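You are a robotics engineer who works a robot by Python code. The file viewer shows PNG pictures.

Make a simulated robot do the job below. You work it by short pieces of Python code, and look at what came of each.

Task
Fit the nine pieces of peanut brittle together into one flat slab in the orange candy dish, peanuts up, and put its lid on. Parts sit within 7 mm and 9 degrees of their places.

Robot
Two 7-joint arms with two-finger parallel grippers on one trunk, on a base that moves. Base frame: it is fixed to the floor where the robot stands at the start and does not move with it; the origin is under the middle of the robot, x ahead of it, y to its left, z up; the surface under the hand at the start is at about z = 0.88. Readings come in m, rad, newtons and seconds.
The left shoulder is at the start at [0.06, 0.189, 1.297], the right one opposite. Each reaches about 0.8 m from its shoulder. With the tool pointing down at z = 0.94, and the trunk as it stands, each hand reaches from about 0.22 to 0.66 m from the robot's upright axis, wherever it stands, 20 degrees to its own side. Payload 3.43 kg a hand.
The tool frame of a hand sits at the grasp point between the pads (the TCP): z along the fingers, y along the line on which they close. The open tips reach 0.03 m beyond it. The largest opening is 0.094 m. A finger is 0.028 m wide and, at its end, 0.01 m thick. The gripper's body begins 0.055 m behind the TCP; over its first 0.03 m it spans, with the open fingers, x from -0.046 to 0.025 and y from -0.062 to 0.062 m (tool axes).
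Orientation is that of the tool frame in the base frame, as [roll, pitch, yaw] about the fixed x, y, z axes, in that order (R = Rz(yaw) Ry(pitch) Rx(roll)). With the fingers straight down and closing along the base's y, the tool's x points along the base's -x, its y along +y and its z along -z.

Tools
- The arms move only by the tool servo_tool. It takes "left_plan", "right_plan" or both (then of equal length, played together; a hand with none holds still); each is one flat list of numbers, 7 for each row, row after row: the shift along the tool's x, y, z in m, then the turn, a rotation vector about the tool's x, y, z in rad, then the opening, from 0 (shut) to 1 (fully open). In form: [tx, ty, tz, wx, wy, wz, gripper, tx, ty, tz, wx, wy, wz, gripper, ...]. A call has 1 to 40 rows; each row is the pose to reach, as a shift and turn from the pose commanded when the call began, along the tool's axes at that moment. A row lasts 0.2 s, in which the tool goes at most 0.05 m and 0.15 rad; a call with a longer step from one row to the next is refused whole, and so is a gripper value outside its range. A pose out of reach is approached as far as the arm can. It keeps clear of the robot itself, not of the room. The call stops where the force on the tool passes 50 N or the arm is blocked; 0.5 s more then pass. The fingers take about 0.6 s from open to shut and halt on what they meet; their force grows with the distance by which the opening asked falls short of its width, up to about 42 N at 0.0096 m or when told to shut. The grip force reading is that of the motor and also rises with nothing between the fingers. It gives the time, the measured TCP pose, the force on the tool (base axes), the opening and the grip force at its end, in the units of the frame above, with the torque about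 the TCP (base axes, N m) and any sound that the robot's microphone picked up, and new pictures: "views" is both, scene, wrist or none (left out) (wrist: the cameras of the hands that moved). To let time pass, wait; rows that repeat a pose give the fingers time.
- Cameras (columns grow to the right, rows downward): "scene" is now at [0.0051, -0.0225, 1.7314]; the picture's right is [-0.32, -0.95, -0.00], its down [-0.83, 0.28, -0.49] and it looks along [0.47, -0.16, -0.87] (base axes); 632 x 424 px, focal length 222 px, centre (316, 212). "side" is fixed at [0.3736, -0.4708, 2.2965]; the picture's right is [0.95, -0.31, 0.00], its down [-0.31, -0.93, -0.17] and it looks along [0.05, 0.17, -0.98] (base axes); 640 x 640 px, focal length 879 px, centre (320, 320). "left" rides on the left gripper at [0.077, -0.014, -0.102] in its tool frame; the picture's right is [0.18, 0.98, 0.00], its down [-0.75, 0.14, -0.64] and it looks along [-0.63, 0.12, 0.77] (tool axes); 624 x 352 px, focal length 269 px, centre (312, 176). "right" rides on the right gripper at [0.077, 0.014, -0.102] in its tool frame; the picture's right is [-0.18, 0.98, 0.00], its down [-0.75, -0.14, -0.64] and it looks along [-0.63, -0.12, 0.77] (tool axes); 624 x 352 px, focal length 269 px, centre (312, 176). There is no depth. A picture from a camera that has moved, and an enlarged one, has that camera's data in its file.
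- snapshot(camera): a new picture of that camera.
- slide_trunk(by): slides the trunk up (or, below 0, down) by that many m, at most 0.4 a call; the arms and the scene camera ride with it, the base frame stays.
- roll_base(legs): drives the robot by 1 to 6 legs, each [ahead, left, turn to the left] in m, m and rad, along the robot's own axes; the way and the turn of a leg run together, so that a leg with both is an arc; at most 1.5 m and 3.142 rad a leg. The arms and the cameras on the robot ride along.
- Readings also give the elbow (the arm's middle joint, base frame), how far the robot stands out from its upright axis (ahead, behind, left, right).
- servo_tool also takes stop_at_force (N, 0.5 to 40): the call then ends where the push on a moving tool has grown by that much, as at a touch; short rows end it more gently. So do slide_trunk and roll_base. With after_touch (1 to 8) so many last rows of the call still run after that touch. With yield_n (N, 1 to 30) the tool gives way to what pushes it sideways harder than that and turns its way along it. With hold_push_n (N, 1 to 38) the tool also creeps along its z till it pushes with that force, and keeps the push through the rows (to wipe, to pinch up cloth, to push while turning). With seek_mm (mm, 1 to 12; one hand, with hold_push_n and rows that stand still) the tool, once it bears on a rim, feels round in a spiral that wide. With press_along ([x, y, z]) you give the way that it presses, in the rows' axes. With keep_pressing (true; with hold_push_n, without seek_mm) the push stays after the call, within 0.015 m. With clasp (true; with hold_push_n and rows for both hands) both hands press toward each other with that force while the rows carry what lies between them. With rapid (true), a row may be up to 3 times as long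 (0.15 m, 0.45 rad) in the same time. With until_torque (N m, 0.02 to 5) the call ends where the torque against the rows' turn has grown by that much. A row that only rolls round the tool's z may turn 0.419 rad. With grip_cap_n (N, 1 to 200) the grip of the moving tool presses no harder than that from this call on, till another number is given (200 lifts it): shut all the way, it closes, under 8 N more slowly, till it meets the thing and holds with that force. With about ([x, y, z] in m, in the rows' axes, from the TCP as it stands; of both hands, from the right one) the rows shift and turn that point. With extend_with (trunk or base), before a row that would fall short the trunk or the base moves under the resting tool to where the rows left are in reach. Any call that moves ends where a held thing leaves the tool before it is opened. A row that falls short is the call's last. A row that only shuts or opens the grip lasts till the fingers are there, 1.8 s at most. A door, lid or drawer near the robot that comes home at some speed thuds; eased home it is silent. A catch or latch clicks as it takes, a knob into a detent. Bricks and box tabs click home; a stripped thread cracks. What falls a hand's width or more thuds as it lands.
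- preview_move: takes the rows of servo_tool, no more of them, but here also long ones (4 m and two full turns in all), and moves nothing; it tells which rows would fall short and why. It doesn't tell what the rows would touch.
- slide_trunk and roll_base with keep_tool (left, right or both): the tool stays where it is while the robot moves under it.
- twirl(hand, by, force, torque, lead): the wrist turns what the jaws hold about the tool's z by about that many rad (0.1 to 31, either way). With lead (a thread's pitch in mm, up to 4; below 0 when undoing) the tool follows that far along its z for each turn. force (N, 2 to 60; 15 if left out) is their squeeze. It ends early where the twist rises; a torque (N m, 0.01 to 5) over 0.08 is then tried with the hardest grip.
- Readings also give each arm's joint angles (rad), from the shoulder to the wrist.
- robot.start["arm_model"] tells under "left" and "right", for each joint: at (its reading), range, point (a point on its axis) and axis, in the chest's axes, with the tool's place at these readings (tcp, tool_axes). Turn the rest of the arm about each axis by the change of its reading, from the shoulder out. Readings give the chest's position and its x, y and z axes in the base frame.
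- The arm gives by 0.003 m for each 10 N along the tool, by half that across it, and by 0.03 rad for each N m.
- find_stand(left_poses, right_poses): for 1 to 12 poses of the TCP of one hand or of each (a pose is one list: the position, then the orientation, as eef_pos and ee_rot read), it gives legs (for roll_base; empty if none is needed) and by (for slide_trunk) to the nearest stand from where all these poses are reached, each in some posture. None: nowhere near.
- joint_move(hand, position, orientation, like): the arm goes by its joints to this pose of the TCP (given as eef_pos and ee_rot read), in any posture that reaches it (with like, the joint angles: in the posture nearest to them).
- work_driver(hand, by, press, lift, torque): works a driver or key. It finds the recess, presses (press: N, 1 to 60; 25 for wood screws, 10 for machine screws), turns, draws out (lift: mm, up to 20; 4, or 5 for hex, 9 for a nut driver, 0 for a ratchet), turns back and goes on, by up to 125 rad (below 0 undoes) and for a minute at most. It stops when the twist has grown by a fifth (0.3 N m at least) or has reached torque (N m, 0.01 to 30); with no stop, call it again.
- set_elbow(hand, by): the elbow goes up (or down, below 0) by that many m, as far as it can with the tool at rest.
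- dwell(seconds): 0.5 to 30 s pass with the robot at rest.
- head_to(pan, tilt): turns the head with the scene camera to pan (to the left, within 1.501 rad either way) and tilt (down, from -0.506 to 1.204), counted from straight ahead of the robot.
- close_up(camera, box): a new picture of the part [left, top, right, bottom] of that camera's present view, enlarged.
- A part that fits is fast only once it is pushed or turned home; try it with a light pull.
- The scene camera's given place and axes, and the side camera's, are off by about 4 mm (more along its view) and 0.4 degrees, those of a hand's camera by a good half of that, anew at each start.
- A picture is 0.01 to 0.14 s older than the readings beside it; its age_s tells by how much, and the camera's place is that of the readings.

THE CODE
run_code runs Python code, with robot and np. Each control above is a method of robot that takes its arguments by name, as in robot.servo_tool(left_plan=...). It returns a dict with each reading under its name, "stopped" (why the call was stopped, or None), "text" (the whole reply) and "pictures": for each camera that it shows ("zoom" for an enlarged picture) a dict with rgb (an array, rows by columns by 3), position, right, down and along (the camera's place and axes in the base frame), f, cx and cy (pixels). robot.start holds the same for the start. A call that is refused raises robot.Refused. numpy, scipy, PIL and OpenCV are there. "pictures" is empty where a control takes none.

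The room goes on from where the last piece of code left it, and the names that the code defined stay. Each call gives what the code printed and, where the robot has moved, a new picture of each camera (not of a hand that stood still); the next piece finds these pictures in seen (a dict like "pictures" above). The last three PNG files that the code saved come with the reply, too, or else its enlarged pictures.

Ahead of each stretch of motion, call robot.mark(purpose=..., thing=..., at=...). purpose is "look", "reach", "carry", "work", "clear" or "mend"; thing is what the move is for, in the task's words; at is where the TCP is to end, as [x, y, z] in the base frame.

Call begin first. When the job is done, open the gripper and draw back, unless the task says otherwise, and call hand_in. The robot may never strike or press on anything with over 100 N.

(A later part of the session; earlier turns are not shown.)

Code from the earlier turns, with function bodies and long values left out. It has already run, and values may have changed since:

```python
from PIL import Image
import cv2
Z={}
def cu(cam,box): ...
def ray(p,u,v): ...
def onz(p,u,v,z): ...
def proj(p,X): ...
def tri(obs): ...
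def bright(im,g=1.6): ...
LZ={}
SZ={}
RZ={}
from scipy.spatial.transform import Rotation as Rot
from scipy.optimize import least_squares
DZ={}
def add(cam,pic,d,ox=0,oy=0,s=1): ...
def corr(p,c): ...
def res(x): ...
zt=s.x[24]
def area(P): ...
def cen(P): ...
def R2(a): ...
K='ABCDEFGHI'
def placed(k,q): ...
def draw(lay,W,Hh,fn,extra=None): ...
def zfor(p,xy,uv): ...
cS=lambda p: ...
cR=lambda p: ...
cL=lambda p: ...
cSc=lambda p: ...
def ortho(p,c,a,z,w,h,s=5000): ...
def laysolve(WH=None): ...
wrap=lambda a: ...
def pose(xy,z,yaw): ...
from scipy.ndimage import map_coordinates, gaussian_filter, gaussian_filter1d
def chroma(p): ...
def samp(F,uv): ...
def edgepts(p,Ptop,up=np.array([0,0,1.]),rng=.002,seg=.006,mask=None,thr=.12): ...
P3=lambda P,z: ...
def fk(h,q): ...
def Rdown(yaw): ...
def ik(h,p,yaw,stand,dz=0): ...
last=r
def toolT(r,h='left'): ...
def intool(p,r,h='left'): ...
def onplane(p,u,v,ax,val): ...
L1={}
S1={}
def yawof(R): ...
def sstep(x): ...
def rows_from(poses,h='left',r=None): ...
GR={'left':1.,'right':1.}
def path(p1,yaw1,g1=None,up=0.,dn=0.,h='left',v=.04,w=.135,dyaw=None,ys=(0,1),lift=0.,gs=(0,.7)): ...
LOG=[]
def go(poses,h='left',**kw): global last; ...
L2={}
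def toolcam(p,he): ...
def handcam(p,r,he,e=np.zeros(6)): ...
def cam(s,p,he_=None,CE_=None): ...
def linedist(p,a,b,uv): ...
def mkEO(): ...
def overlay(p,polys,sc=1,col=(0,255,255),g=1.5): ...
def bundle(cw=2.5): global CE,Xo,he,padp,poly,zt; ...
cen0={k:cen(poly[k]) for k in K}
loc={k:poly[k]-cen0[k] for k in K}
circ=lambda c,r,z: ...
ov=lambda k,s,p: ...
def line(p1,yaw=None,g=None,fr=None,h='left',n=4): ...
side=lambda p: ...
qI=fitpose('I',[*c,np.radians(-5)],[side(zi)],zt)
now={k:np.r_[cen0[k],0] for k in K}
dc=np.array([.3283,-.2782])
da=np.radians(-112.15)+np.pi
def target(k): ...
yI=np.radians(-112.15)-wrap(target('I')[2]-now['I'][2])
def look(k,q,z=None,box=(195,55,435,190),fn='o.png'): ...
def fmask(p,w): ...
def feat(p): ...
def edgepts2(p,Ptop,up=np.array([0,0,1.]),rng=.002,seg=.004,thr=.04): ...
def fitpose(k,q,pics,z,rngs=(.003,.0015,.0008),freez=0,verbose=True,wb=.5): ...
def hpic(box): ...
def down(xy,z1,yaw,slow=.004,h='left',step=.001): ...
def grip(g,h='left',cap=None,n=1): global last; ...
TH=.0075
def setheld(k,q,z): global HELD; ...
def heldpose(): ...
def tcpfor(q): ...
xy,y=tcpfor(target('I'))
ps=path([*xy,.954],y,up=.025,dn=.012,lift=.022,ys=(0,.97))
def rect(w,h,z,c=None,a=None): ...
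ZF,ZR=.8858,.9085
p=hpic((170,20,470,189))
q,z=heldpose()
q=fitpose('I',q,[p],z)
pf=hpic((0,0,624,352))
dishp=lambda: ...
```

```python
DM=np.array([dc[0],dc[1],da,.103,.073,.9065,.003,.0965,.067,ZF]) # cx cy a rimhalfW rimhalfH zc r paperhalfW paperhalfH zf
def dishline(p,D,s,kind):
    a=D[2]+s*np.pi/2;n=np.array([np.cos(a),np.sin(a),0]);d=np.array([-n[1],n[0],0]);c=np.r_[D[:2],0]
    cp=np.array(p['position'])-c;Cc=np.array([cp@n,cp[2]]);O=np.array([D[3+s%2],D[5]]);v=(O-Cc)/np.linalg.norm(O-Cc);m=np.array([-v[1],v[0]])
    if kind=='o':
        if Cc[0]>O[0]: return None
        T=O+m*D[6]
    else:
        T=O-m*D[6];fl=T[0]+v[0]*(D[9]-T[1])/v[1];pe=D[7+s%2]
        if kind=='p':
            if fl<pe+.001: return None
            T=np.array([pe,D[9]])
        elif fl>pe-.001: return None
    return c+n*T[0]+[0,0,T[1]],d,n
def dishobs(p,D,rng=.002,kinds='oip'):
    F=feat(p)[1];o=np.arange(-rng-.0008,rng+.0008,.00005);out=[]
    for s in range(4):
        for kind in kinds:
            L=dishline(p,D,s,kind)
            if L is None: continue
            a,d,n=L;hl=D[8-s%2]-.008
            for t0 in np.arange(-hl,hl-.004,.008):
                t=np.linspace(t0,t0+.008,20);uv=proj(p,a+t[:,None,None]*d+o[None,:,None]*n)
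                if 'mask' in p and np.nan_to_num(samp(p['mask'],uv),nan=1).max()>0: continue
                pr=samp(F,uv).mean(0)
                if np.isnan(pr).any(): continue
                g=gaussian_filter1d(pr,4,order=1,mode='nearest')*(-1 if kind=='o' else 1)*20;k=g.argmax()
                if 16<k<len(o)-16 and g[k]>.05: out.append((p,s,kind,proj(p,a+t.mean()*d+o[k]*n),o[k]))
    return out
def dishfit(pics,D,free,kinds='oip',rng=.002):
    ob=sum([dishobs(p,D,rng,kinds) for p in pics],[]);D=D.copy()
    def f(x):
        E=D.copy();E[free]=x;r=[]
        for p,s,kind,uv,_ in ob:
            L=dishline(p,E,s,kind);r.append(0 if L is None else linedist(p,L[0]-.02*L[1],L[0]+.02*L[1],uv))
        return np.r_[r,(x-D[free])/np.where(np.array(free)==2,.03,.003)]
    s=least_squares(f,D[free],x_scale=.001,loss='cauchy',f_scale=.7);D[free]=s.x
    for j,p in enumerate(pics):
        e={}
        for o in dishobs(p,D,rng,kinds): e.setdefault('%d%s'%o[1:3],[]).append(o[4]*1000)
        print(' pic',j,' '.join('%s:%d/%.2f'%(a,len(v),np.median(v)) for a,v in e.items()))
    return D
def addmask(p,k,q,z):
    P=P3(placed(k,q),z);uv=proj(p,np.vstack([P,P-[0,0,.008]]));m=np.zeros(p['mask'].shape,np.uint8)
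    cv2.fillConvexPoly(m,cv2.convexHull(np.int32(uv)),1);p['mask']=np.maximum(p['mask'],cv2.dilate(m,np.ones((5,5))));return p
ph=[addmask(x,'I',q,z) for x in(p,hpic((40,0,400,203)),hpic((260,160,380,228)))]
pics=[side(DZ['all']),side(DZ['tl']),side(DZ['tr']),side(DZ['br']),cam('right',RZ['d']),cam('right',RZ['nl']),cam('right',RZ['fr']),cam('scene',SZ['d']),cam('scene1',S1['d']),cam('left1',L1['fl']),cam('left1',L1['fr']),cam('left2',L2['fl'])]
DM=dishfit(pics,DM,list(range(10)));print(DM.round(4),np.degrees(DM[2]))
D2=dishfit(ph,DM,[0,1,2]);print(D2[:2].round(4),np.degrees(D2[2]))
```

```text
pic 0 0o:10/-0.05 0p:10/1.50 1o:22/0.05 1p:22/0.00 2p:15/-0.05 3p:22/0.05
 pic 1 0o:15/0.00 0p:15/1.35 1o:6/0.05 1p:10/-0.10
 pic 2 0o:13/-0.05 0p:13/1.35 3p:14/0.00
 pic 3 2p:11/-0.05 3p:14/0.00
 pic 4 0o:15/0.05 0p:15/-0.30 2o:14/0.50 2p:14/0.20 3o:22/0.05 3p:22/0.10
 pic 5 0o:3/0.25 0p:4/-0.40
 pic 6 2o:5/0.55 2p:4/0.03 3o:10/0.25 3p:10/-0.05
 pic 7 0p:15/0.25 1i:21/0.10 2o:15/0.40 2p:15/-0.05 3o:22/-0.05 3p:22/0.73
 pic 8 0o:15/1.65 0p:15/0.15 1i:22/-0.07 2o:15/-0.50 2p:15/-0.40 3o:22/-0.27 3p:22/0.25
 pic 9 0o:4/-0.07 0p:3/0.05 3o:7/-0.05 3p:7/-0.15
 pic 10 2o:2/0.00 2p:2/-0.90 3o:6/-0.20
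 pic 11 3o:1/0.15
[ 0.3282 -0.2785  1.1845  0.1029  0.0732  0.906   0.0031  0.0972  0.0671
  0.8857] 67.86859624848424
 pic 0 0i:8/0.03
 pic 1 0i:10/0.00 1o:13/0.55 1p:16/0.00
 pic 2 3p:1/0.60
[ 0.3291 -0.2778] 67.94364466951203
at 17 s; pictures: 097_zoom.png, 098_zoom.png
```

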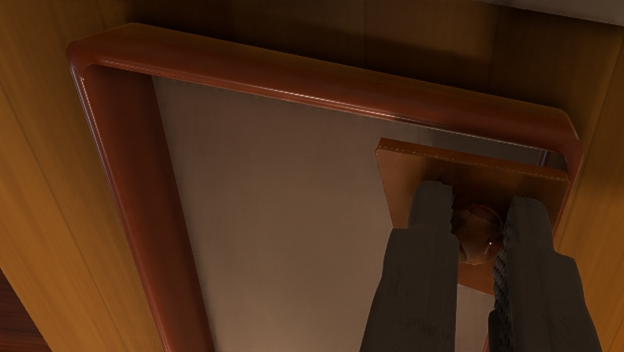

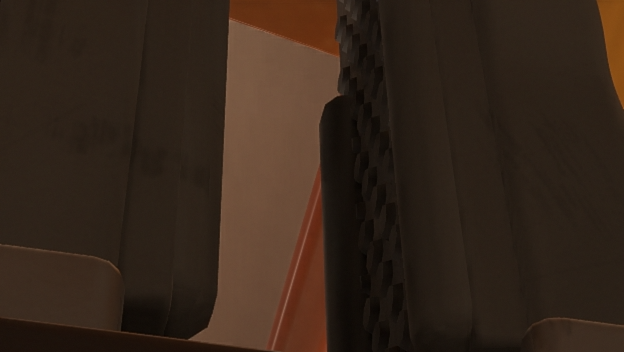

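```python
dc=DM[:2].copy();da=DM[2]
lay,g,m=laysolve((.1998,.14,.7));print(g)
def target(k,D=None,off=(0,0)):
    D=DM if D is None else D
    return np.r_[D[:2]+R2(D[2])@(lay[k][:2]+np.array(off)),lay[k][2]+D[2]]
def rel(k,q,D): return np.r_[R2(-D[2])@(q[:2]-D[:2]),wrap(q[2]-D[2])]
def err(k,q,D):
    e=rel(k,q,D)-lay[k];return np.r_[e[:2]*1000,np.degrees(wrap(e[2]))].round(2)
print(err('I',q,D2))
xy,y=tcpfor(target('I',D2,(-.001,.001)))
go(down(xy,.9265,y,slow=.002,step=.002),stop_at_force=3)
p=hpic((170,20,470,189));q,z=heldpose();q=fitpose('I',q,[p],z)
ph=[addmask(x,'I',q,z) for x in(p,hpic((0,20,360,223)),hpic((260,160,380,228)))]
D2=dishfit(ph,DM,[0,1,2]);print(D2[:2].round(4),np.degrees(D2[2]),err('I',heldpose()[0],D2))
dishp=lambda D:[rect(.194,.134,D[9],D[:2],D[2]),rect(.2,.14,D[5],D[:2],D[2])]
Image.fromarray(np.vstack([overlay(x,[P3(placed('I',q),z)]+dishp(D2),2) for x in ph[:2]])).save('o.png')
```

```text
[0.00159179 0.19757161 0.13777151]
[-0.96 -0.11  0.08]
t 19.3 n 7 stop None pos [ 0.3976 -0.2234  0.9258] err [-0.8 -0.8 -0.7] roterr [-0.    -0.006  0.   ] F [0.2, -0.1, -1.0] w 0.0167 15.3 []
I [ 0.3972 -0.227 ] -127.1 z 0.895 0b:12/-0.0 1t:2/0.0
 pic 0 0i:1/0.15
 pic 1 0i:6/0.08 1o:11/0.75 1p:12/-0.07
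 pic 2 
[ 0.3282 -0.2788] 67.6408772614587 [-0.51  1.27  0.33]
at 19 s; pictures: scene, left, side, o.png
```

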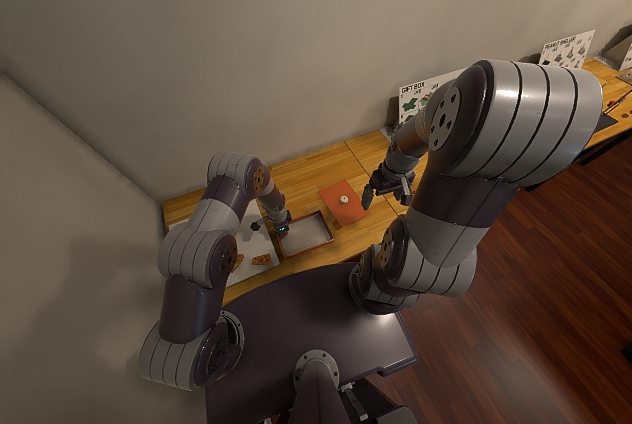

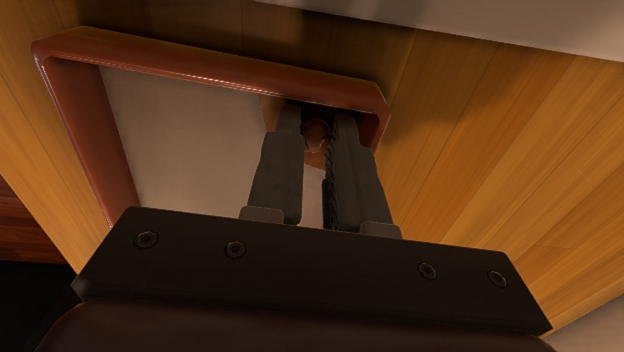

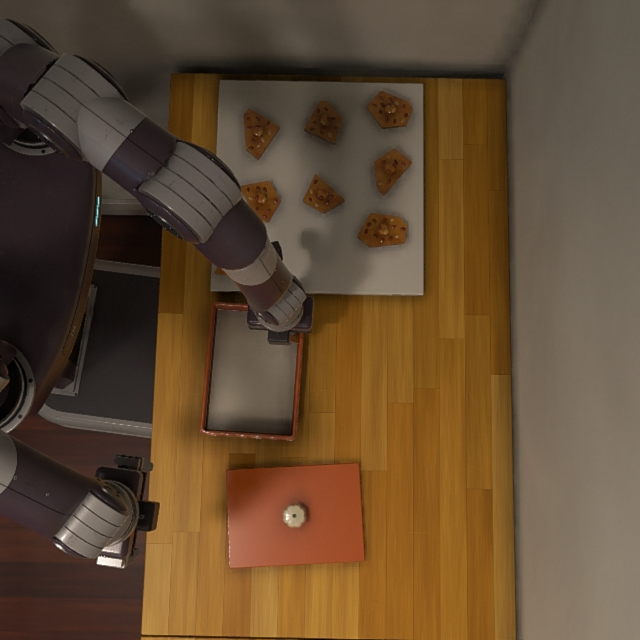

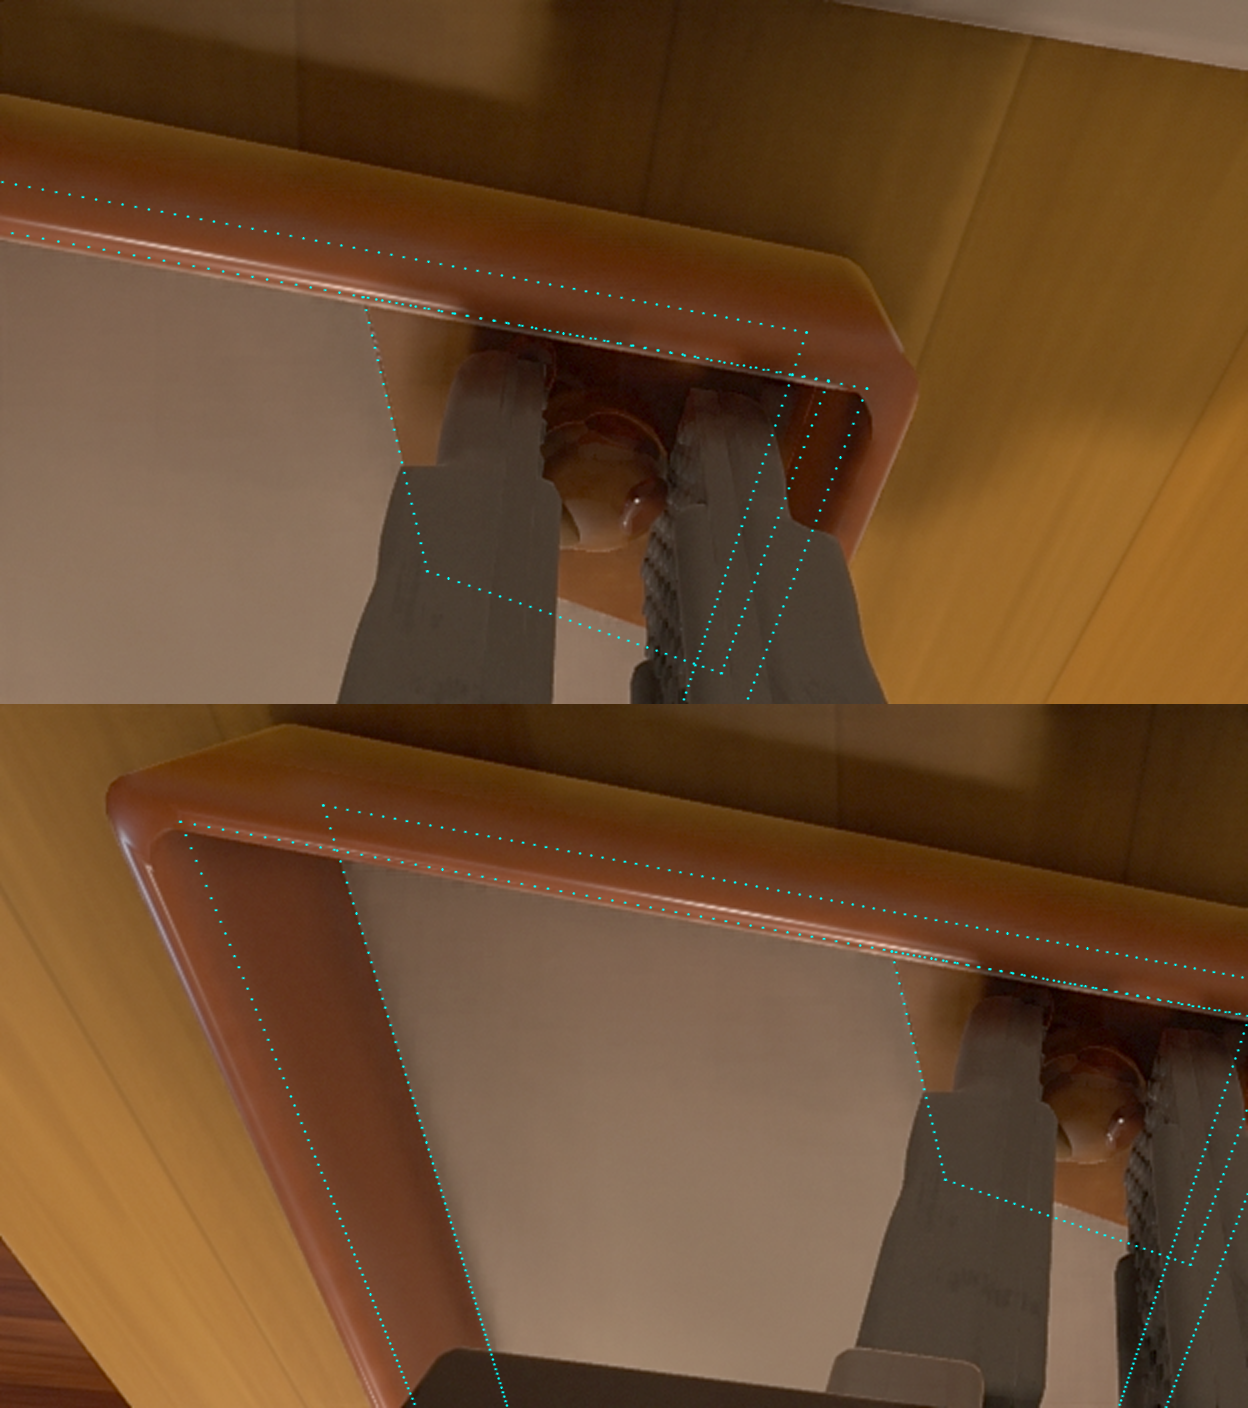

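```python
xy,y=tcpfor(target('I',D2,(.0001,0)));y=yawof(toolT(last)[1])
r=go(down(xy,.9218,y,slow=.005,step=.0008),stop_at_force=2.5)
ph=[addmask(x,'I',*heldpose()) for x in(hpic((170,20,470,189)),hpic((0,20,360,223)))]
D2=dishfit(ph,DM,[0,1,2]);print(D2[:2].round(4),np.degrees(D2[2]),err('I',heldpose()[0],D2),err('I',heldpose()[0],DM))
q,z=heldpose()
Image.fromarray(overlay(ph[0],[P3(placed('I',q),z)]+dishp(D2),2,g=1.9)).save('o.png')
```

```text
t 20.7 n 5 stop stopped in row 5 (left hand): the force on the tool changed by as much as was asked; the commanded pose now lies on the row's line, as far along as the tool got pos [ 0.398  -0.2228  0.9239] err [-1.   0.5  2.1] roterr [-0.003  0.001  0.   ] F [-0.7, 1.0, -0.1] w 0.0167 15.8 []
 pic 0 0i:1/0.00
 pic 1 0i:6/0.03 1o:10/0.73 1p:12/-0.10
[ 0.3274 -0.2784] 67.81043610054276 [-0.04 -0.    0.16] [-0.23  0.8   0.1 ]
at 21 s; pictures: scene, side, o.png
```

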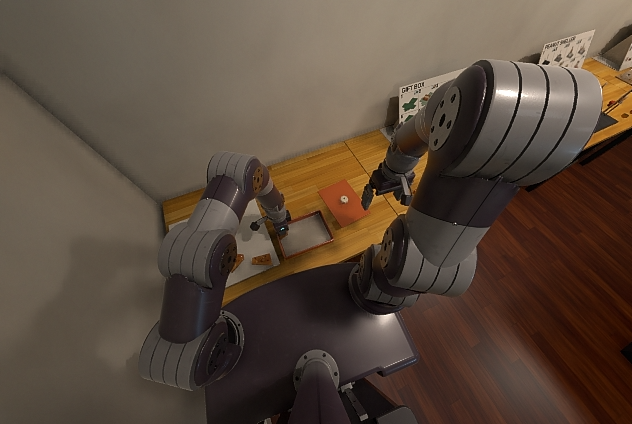

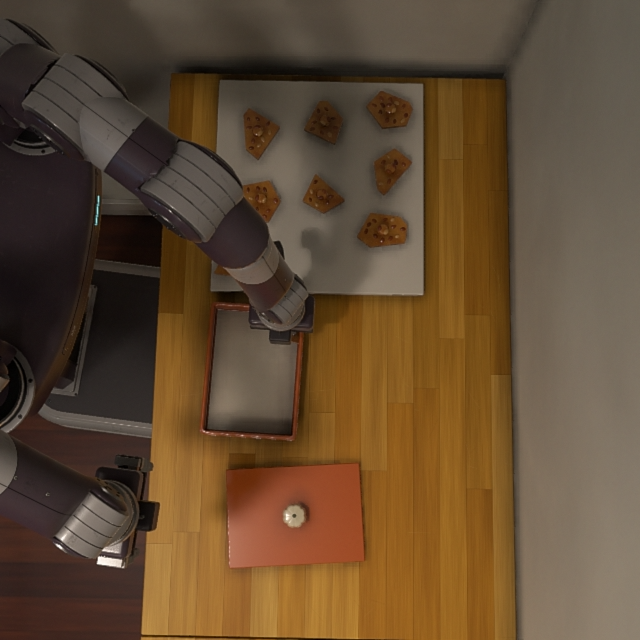

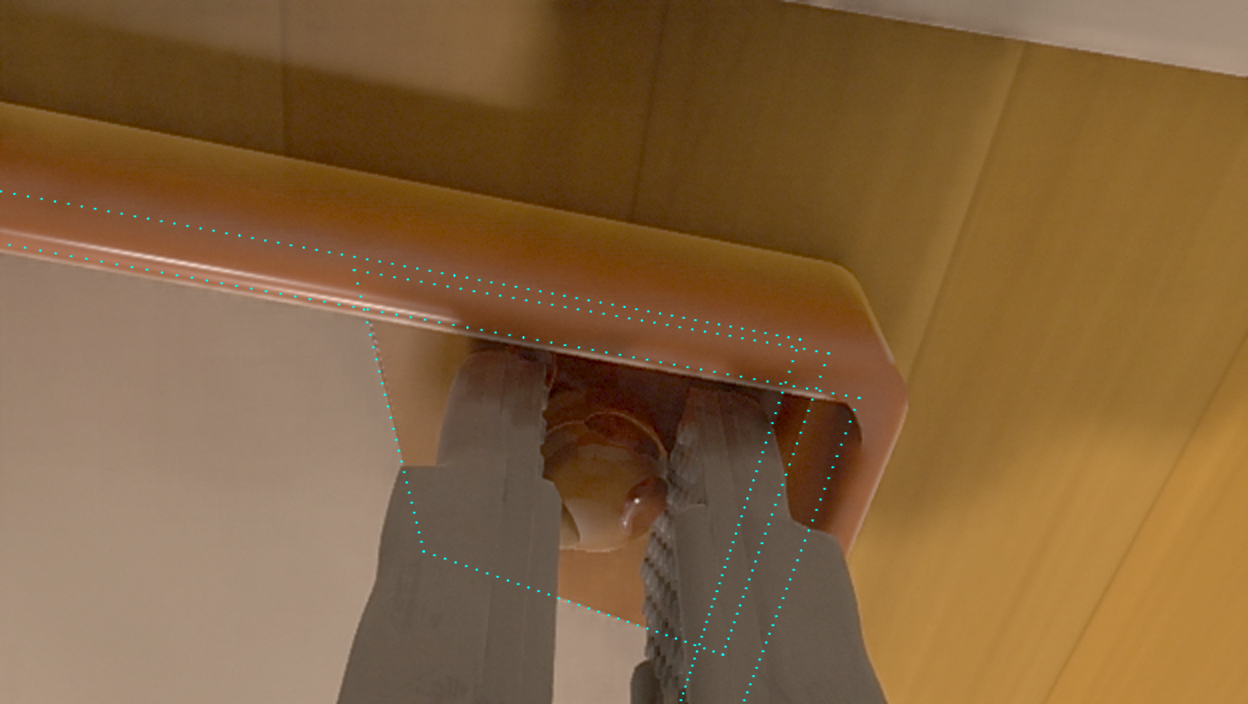

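```python
PL={}
def leave(k,yaw,g=.26):
    """let go, rise, and flow to the hover above piece k"""
    t,R=toolT(last);PL[HELD['k']]=heldpose()[0]
    robot.mark(purpose='clear',thing='peanut brittle piece',at=[float(t[0]),float(t[1]),.955])
    grip(g)
    ps=path([*now[k][:2],.948],yaw,.34,up=.03,dn=.045,lift=.028,gs=(.15,.7))
    robot.mark(purpose='reach',thing='next peanut brittle piece',at=[*map(float,now[k][:2]),.929])
    go(ps)
def path(p1,yaw1,g1=None,up=0.,dn=0.,h='left',v=.04,w=.135,dyaw=None,ys=(0,1),lift=0.,gs=(0,.7)):
    t,R=toolT(last,h);y0=yawof(R);dy=wrap(yaw1-y0) if dyaw is None else dyaw
    g0=GR[h];g1=g0 if g1 is None else g1;p1=np.array(p1,float);ez=np.array([0,0,1.])
    s=np.linspace(0,1,400)[:,None];a=t+ez*lift
    P=(1-s)**3*a+3*(1-s)**2*s*(a+ez*up)+3*(1-s)*s*s*(p1+ez*dn)+s**3*p1
    s=s[:,0];Y=y0+dy*sstep((s-ys[0])/(ys[1]-ys[0]));G=g0+(g1-g0)*sstep((s-gs[0])/(gs[1]-gs[0]))
    c=np.r_[0,np.cumsum((((np.linalg.norm(np.diff(P,axis=0),axis=1)/v)**4+(np.abs(np.diff(Y))/w)**4)**.25)+1e-9)]
    n=int(np.ceil(c[-1]+2.6));k=np.arange(n)+.5;sp=np.minimum(1,np.minimum(k/2,(n-k)/3));u=np.cumsum(sp)/sp.sum()*c[-1]
    tilt=Rot.from_matrix(R@Rdown(y0).T).as_rotvec();I=lambda A,x:np.interp(x,c,A)
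    pre=[(t+ez*lift*f,R,g0) for f in(.15,.5,1)] if lift>0 else []
    return pre+[(np.array([I(P[:,j],x) for j in range(3)]),Rot.from_rotvec(tilt*(1-I(s,x))).as_matrix()@Rdown(I(Y,x)),I(G,x)) for x in u]
ZD=zt-.0053
def checkdish(fn='d.png'):
    global DS
    a=side(cu('side',[198,292,312,406]));b=side(cu('side',[195,335,309,449]));al=side(cu('side',[180,295,330,445]))
    DS=dishfit([a,b],DM,[0,1,2]);print('dish',DS[:2].round(4),np.degrees(DS[2]).round(2))
    for k in PL:
        PL[k]=fitpose(k,PL[k],[a,b],ZD,rngs=(.0015,.0008),wb=.2);print('   err',k,err(k,PL[k],DS))
    im=np.ascontiguousarray(bright(ortho(al,DS[:2],DS[2],ZD,.22,.16),1.7))
    for k in K:
        P=placed(k,rel(k,PL[k],DS) if k in PL else lay[k])
        for a_,b_ in zip(P,np.roll(P,-1,0)):
            for x in a_+(b_-a_)*np.linspace(0,1,int(np.linalg.norm(b_-a_)/.003))[:,None]:
                cv2.circle(im,tuple(int(v) for v in np.round((x*[5000,-5000]+[549.5,399.5])*16)),10,(0,255,255) if k in PL else (0,0,255),-1,cv2.LINE_AA,4)
    Image.fromarray(im).save(fn)
def hover(k):
    p=hpic((185,35,445,182));q=fitpose(k,now[k],[p],zt);print('  shift',((q-now[k])[:2]*1000).round(1))
    Image.fromarray(overlay(p,[P3(placed(k,q),zt)],2)).save('o.png');return q
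leave('E',np.radians(-60))
q=hover('E');checkdish()
```

```text
grip t 21.3 None [0.3994, -0.2243, 0.9239] F [0.3, 0.8, 1.1] w 0.0246 0.0
t 24.5 n 14 stop None pos [ 0.4287 -0.0073  0.948 ] err [1.  2.8 0. ] roterr [ 0.    -0.001 -0.002] F [-0.4, 0.9, 0.0] w 0.0307 0.0 []
E [ 0.4271 -0.0095] -0.3 z 0.8984 1t:6/0.0
  shift [-0.6  0.6]
 pic 0 0o:15/-0.05 0p:9/1.35 1o:18/0.05 1p:18/-0.05 3p:17/0.00
 pic 1 1o:17/0.05 1p:17/-0.05 2p:15/0.00 3p:19/0.00
dish [ 0.3285 -0.2785] 67.77
I [ 0.398  -0.2225] -126.9 z 0.8931 0t:1/-0.0
   err I [ 0.3   1.15 -0.17]
at 25 s; pictures: scene, left, side, o.png, d.png
```

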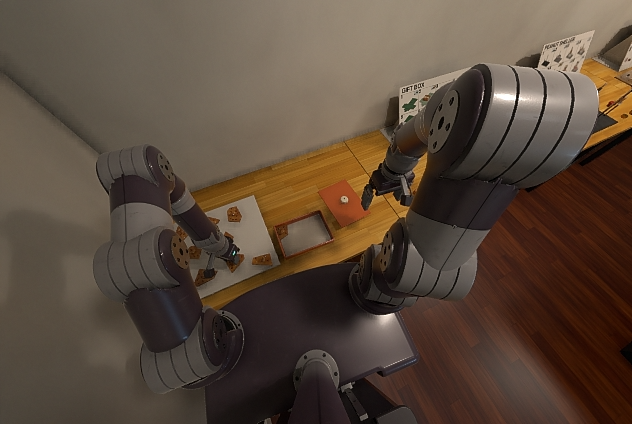

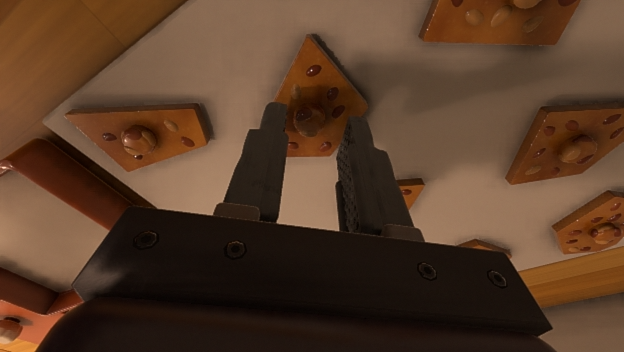

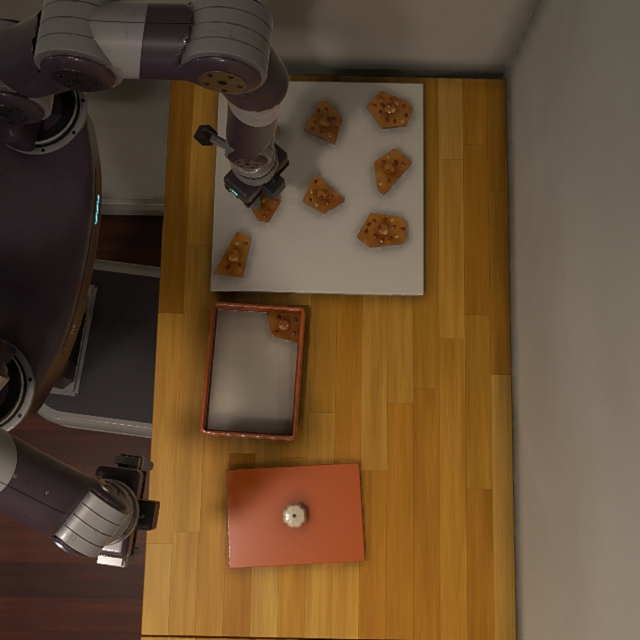

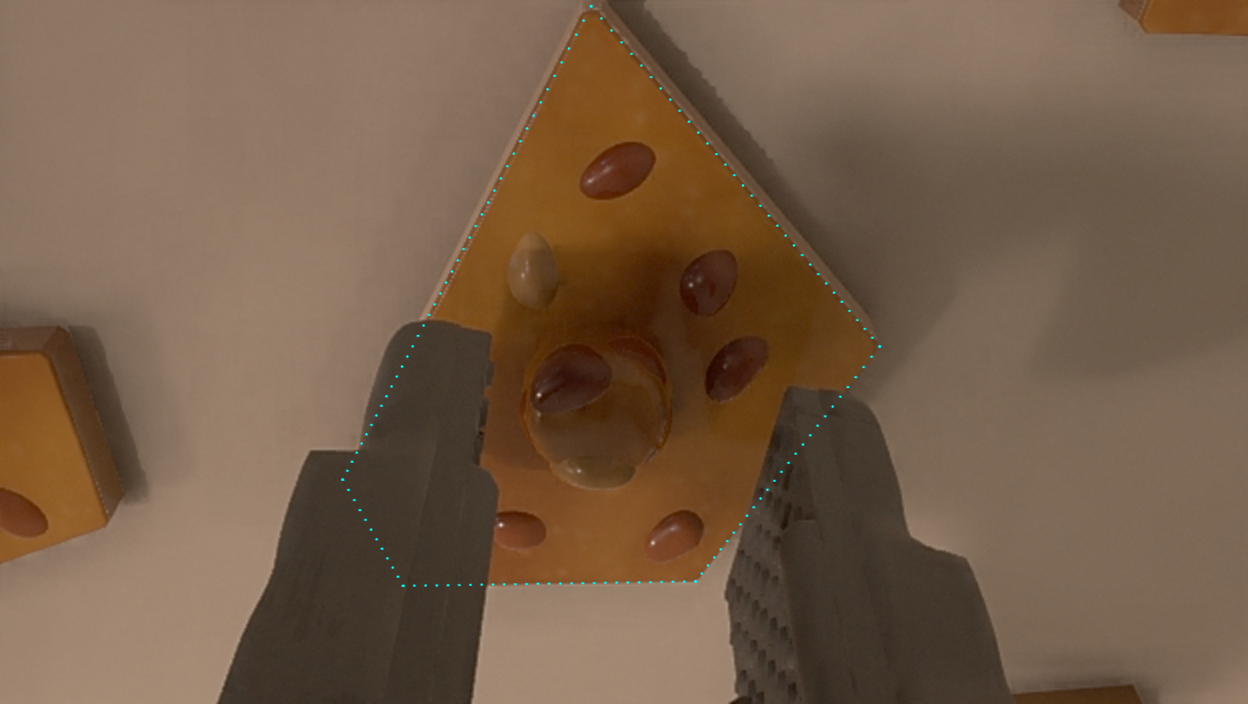

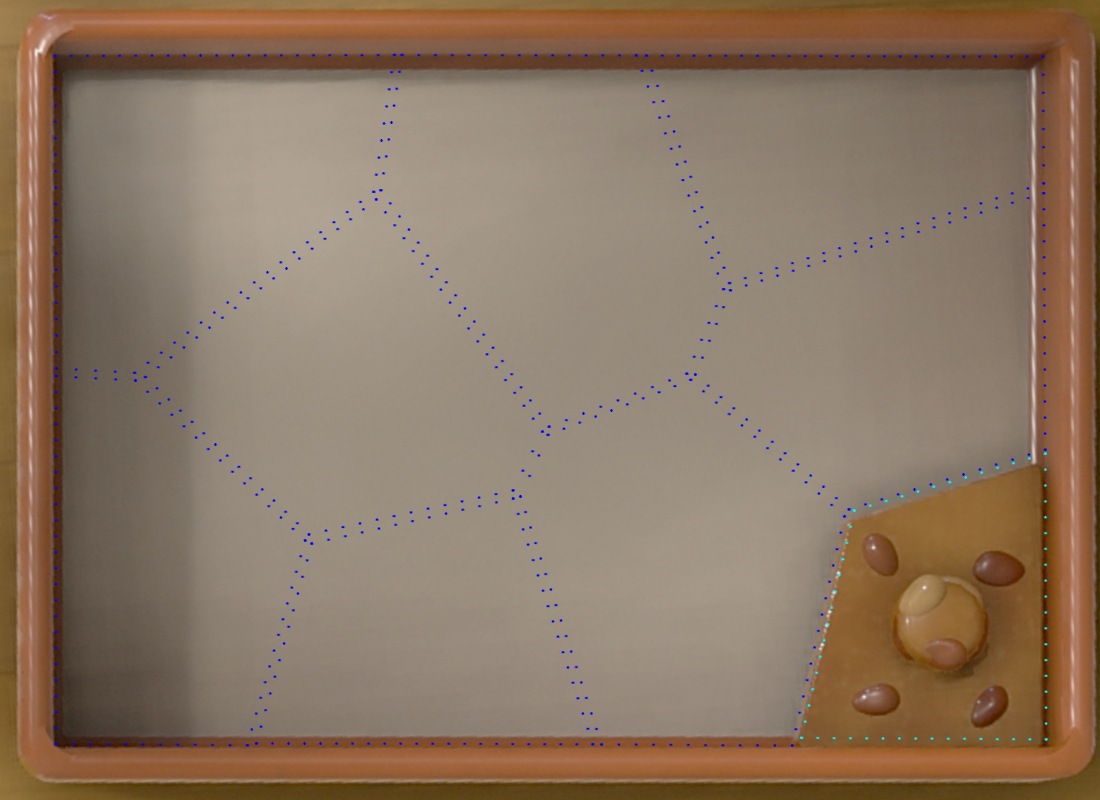

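```python
HP=.0008;GS=4000;gx=(np.arange(400)-199.5)/GS;GX,GY=np.meshgrid(gx,gx);GRID=np.stack([GX,GY],-1)
def inset(k,m):
    P=loc[k];ok=np.ones(GX.shape,bool)
    for a,b in zip(P,np.roll(P,-1,0)):
        d=(b-a)/np.linalg.norm(b-a);ok&=((GRID-a)@np.array([d[1],-d[0]]))<-m
    return ok
def tex(k,q,p,z):
    xy=GRID@R2(q[2]).T+q[:2];uv=proj(p,np.concatenate([xy,np.full(GX.shape+(1,),z+HP)],-1));F=feat(p)
    T=np.stack([samp(F[1],uv),samp(F[2],uv)],-1);ok=inset(k,.0015)&~np.isnan(T[...,0])
    v=np.r_[q[:2],z]-p['position'];sh=R2(-q[2])@(v[:2]/-v[2])
    for h in(0,.004,.008): ok&=np.linalg.norm(GRID-sh*h,axis=-1)>.0112
    if 'mask' in p: ok&=np.nan_to_num(samp(p['mask'],uv),nan=1)==0
    return np.nan_to_num(T),ok
def hp(T,ok,s1):
    w=ok.astype(float);g=lambda s:np.stack([cv2.GaussianBlur(T[...,c]*w,(0,0),s)/(cv2.GaussianBlur(w,(0,0),s)+1e-6) for c in(0,1)],-1)
    return g(s1)-g(s1*2+4)
TP={k:tex(k,np.r_[cen0[k],0],side(Z[k]),zt) for k in K}
def fittex(k,q,p,z,sig=(6,3,1.5),verbose=True):
    q=np.array(q,float);T0,ok0=TP[k]
    for s in sig:
        for it in range(5):
            T,ok=tex(k,q,p,z);ok=ok&ok0
            if ok.sum()<1500: return q,0
            A,B=hp(T0,ok,s),hp(T,ok,s);gy,gx_=np.gradient(A,1/GS,axis=(0,1));m=cv2.erode(ok.astype(np.uint8),np.ones((5,5)))>0
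            a,b=A[m],B[m];b=b*np.sqrt((a*a).sum(0)/(b*b).sum(0))
            J=np.stack([gx_[m],gy[m],-gx_[m]*GY[m][:,None]+gy[m]*GX[m][:,None]],-1).reshape(-1,3);r=(a-b).ravel();w=1/np.sqrt(1+(r/(2*r.std()+1e-9))**2)
            dx=np.linalg.lstsq(J*w[:,None],r*w,rcond=None)[0];q=q+np.r_[R2(q[2])@dx[:2],dx[2]]
    cc=(a*b).sum()/np.sqrt((a*a).sum()*(b*b).sum())
    if verbose: print(k,'tex',q[:2].round(4),round(np.degrees(wrap(q[2])),1),'cc',round(cc,2),m.sum())
    return q,cc
# test on known views
for k,s,p in [('I','left2',L2['I']),('E','left',LZ['E']),('A','left',LZ['A']),('I','left1',L1['I']),('F','left',LZ['F'])]:
    qq,cc=fittex(k,np.r_[cen0[k]+[.001,-.001],.02],cam(s,p),zt,verbose=False);print(k,s,((qq[:2]-cen0[k])*1000).round(2),np.degrees(qq[2]).round(2),round(cc,2))
def checkdish(fn='d.png'):
    global DS
    a=side(cu('side',[198,292,312,406]));b=side(cu('side',[195,335,309,449]));al=side(cu('side',[180,295,330,445]))
    DS=dishfit([a,b],DM,[0,1,2]);print('dish',DS[:2].round(4),np.degrees(DS[2]).round(2))
    for k in PL:
        qq,cc=fittex(k,PL[k],a if lay[k][0]>0 else b,ZD,verbose=False);print('  ',k,'err',err(k,qq,DS),round(cc,2))
        if cc>.6: PL[k]=qq
    im=np.ascontiguousarray(bright(ortho(al,DS[:2],DS[2],ZD,.22,.16),1.7))
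    for k in K:
        P=placed(k,rel(k,PL[k],DS) if k in PL else lay[k])
        for a_,b_ in zip(P,np.roll(P,-1,0)):
            for x in a_+(b_-a_)*np.linspace(0,1,int(np.linalg.norm(b_-a_)/.003))[:,None]:
                cv2.circle(im,tuple(int(v) for v in np.round((x*[5000,-5000]+[549.5,399.5])*16)),10,(0,255,255) if k in PL else (0,0,255),-1,cv2.LINE_AA,4)
    Image.fromarray(im).save(fn)
checkdish()
p=hpic((175,25,455,183));fittex('E',now['E'],p,zt)
print(last['text'])
```

```text
I left2 [-0.19  0.09] -0.15 0.74
E left [-0.05  0.26] 0.0 0.82
A left [-0.14  0.08] 0.01 0.91
I left1 [-0.06  0.15] -0.06 0.94
F left [-0.21  0.29] 0.02 0.87
 pic 0 0o:15/-0.05 0p:9/1.35 1o:18/0.05 1p:18/-0.05 3p:17/0.00
 pic 1 1o:17/0.05 1p:17/-0.05 2p:15/0.00 3p:19/0.00
dish [ 0.3285 -0.2785] 67.77
   I err [-0.56 -1.08  0.29] 0.33
E tex [ 0.427  -0.0091] -0.3 cc 0.62 19847
clock: 24.5
left_eef_pos: [0.4287, -0.0073, 0.948]
left_ee_rot: [3.141, 0.0, 2.092]
left_contact_force: [-0.4, 0.9, 0.0]
left_moment: [-0.04, 0.0, 0.02]
left_width: 0.0307
left_finger_force: 0.0
left_joint angles: [0.026, 0.838, 0.384, 2.037, 0.017, -0.117, -0.639]
left_elbow: [0.4235, -0.006, 1.4276]
right_eef_pos: [0.1439, -0.4348, 1.209]
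right_ee_rot: [3.14, -0.001, 2.692]
right_contact_force: [0.0, -0.6, 0.1]
right_moment: [0.0, 0.03, 0.0]
right_width: 0.0941
right_finger_force: 0.0
right_joint angles: [0.518, -0.11, 0.318, 2.26, 0.0, 0.675, -0.518]
right_elbow: [0.0344, -0.27, 1.6043]
left joints allow a turn about the tool's z of: [2.269, -6.283]
trunk travel left (down, up): [-0.869, 0.121]
robot x, y, heading: [0.0325, -0.0355, -0.447]
stands out: [0.413, 0.258, 0.261, 0.373]
chest position: [0.0357, -0.036, 1.2992]
chest axes: [[0.9004, -0.4351, -0.0012], [0.4351, 0.9004, 0.0004], [0.0009, -0.0008, 1.0]]
head pan, tilt: [-0.323, 1.056]
at 25 s; pictures: d.png
```

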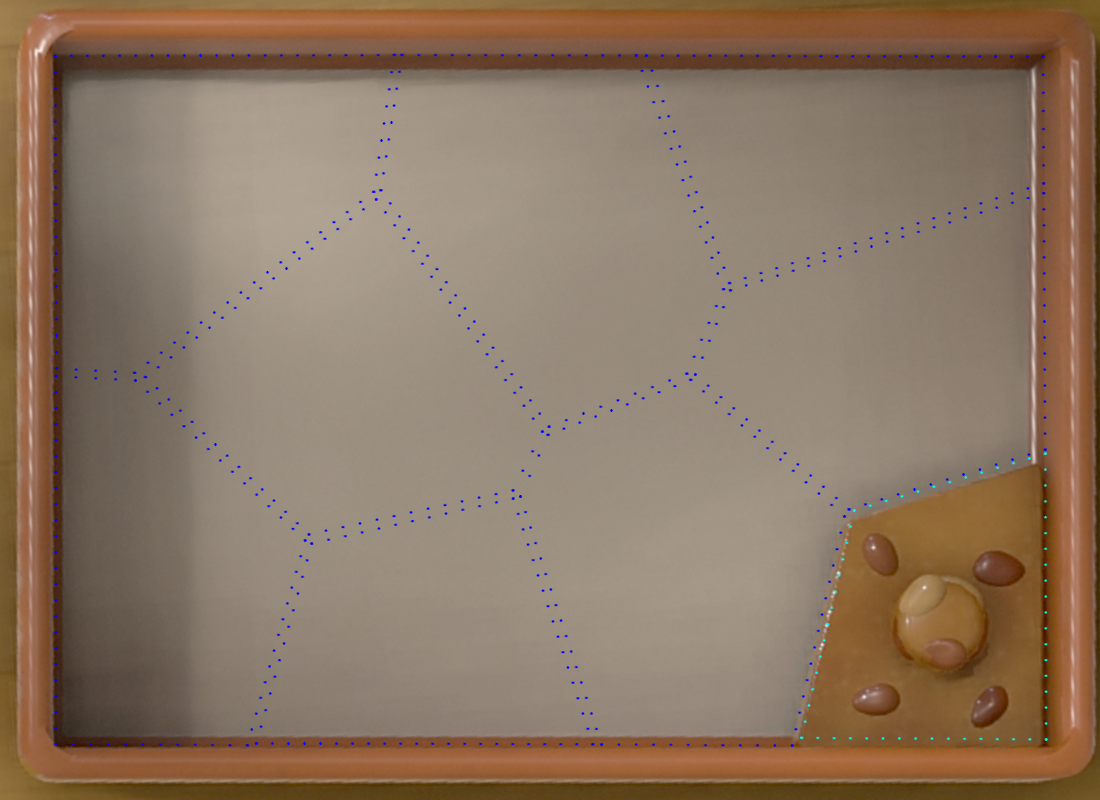

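```python
def rimmask(p,D):
    p=dict(p);uv=proj(p,rect(.199,.139,D[5]+.001,D[:2],D[2]));h,w=p['rgb'].shape[:2]
    u,v=np.meshgrid(np.arange(w)+.5,np.arange(h)+.5)
    d=np.array(p['along'])+np.array(p['right'])*((u-p['cx'])/p['f'])[...,None]+np.array(p['down'])*((v-p['cy'])/p['f'])[...,None]
    xy=(p['position'][:2]+d[...,:2]*((D[5]+.001-p['position'][2])/np.minimum(d[...,2],-1e-3))[...,None]-D[:2])@R2(D[2])
    m=((abs(xy[...,0])>.0993)|(abs(xy[...,1])>.0693)).astype(float)
    p['mask']=np.maximum(p.get('mask',0),m);return p
for k in K:
    T,ok=tex(k,np.r_[cen0[k],0],side(Z[k]),zt);A=hp(T,ok,2);e=(np.linalg.norm(A,axis=-1)>.022)&ok&inset(k,.003)
    TP[k]=(T,ok&(cv2.dilate(e.astype(np.uint8),cv2.getStructuringElement(cv2.MORPH_ELLIPSE,(21,21)))>0))
def checkdish(fn='d.png'):
    global DS
    a=side(cu('side',[198,292,312,406]));b=side(cu('side',[195,335,309,449]));al=side(cu('side',[180,295,330,445]))
    DS=dishfit([a,b],DM,[0,1,2]);print('dish',DS[:2].round(4),np.degrees(DS[2]).round(2))
    a,b=rimmask(a,DS),rimmask(b,DS)
    for k in PL:
        qq,cc=fittex(k,PL[k],a if lay[k][0]>0 else b,ZD,verbose=False);print('  ',k,'err',err(k,qq,DS),round(cc,2))
        if cc>.5: PL[k]=qq
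    im=np.ascontiguousarray(bright(ortho(al,DS[:2],DS[2],ZD,.22,.16),1.7))
    for k in K:
        P=placed(k,rel(k,PL[k],DS) if k in PL else lay[k])
        for a_,b_ in zip(P,np.roll(P,-1,0)):
            for x in a_+(b_-a_)*np.linspace(0,1,int(np.linalg.norm(b_-a_)/.003))[:,None]:
                cv2.circle(im,tuple(int(v) for v in np.round((x*[5000,-5000]+[549.5,399.5])*16)),10,(0,255,255) if k in PL else (0,0,255),-1,cv2.LINE_AA,4)
    Image.fromarray(im).save(fn)
checkdish('d0.tif')
# track the commanded pose
t,R=toolT(last);CMD={'left':(t+np.array([-.0013,-.0011,0]),R),'right':toolT(last,'right')}
def rows_from(poses,h='left'):
    t,R=CMD[h];out=[]
    for p,Rr,g in poses: out+=[*(R.T@(p-t)),*Rot.from_matrix(R.T@Rr).as_rotvec(),float(np.clip(g,0,1))]
    return [float(x) for x in out]
ERR=[]
def go(poses,h='left',**kw):
    global last
    r=robot.servo_tool(**{h+'_plan':rows_from(poses,h)},**kw);last=r;GR[h]=poses[-1][2];LOG.append(r)
    t,R=toolT(r,h);c=poses[-1][0].copy();Rc=poses[-1][1]
    if r['stopped']: c[2]=t[2]
    e=t-c;er=Rot.from_matrix(R@Rc.T).as_rotvec();ERR.append(np.r_[e,er])
    if np.linalg.norm(e)>.006: CMD[h]=(t,R)
    else: CMD[h]=(c+.15*e,Rot.from_rotvec(.3*er).as_matrix()@Rc)
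    print('t',r['clock'],'n',len(poses),'stop',(r['stopped'] or '')[:70],'pos',t,'err',(e*1000).round(1),'roterr',er.round(3),'F',r[h+'_contact_force'],'M',r[h+'_moment'],'w',r[h+'_width'],r[h+'_finger_force'],[l for l in r['text'].split('\n') if 'sound' in l or 'heard' in l or 'mean' in l])
    return r
def down(xy,z1,yaw,slow=.004,h='left',step=.001,nl=2,mx=.005):
    t,R=CMD[h];D=t[2]-z1;zs=[0.];s=step
    while zs[-1]<D-3e-4:
        if zs[-1]>=slow-1e-6: s=min(mx,s*1.8)
        zs.append(zs[-1]+s)
    zs=np.array(zs[:-1])[::-1];rv=Rot.from_matrix(Rdown(yaw)@R.T).as_rotvec();out=[]
    for i,dz in enumerate(zs):
        f=min(1,(i+1)/min(nl,len(zs)));out.append((np.r_[t[:2]+(np.array(xy)-t[:2])*f,z1+dz],Rot.from_rotvec(rv*f).as_matrix()@R,GR[h]))
    return out
def measure(k,q,z,box=(175,25,455,183)):
    p=hpic(box);q1,cc=fittex(k,q,p,z);q2=fitpose(k,q1,[p],z,rngs=(.0012,.0008));return p,q1,q2,cc
def pick(k,yaw):
    p,q1,q2,cc=measure(k,now[k],zt)
    assert cc>.4 and np.linalg.norm(q1[:2]-now[k][:2])<.003
    go(down((q1[:2]+now[k][:2])/2,.9293,yaw,slow=.002),stop_at_force=2.5)
    p,q1,q2,cc=measure(k,q1,zt);t,R=toolT(last);d=R2(-yawof(R))@(q1[:2]-t[:2]);print('knob in hand frame',(d*1000).round(1))
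    assert cc>.3 and np.linalg.norm(d)<.003 and t[2]<.931
    grip(0,cap=16)
    p,q1,q2,cc=measure(k,np.r_[toolT(last)[0][:2]+R2(yawof(R))@[d[0],0],q1[2]],zt);setheld(k,q1,zt);setheld(k,q2,zt)
    Image.fromarray(overlay(p,[P3(placed(k,q2),zt)],2)).save('o.png')
pick('E',np.radians(-60))
```

```text
pic 0 0o:15/-0.05 0p:9/1.35 1o:18/0.05 1p:18/-0.05 3p:17/0.00
 pic 1 1o:17/0.05 1p:17/-0.05 2p:15/0.00 3p:19/0.00
dish [ 0.3285 -0.2785] 67.77
   I err [-0.02 -1.04  0.1 ] 0.21
E tex [ 0.427  -0.0091] -0.3 cc 0.63 13001
E [ 0.4273 -0.0094] -0.2 z 0.8984 1t:6/0.0
t 26.7 n 7 stop stopped in row 7 (left hand): the force on the tool changed by as much pos [ 0.4285 -0.0099  0.9304] err [ 1.1 -0.3  0. ] roterr [ 0.001 -0.001 -0.002] F [1.3, -0.3, 0.2] M [0.0, 0.01, 0.03] w 0.0307 0.1 []
E tex [ 0.4273 -0.0102] -0.1 cc 0.6 10356
E [ 0.4282 -0.01  ] -0.1 z 0.8984 1t:6/0.0 3b:12/-0.1
knob in hand frame [-0.3 -1.1]
grip t 27.8 None [0.4269, -0.0085, 0.9296] F [-0.5, 0.4, 1.1] w 0.0168 16.7
E tex [ 0.426  -0.0081] -1.1 cc 0.59 5536
E [ 0.4261 -0.0081] -1.1 z 0.8984 1t:1/-0.0 2t:1/-0.0
held E [-0.76 -0.56] 58.9 0.0312
held E [-0.72 -0.53] 58.89 0.0312
at 28 s; pictures: scene, left, side, o.png
```

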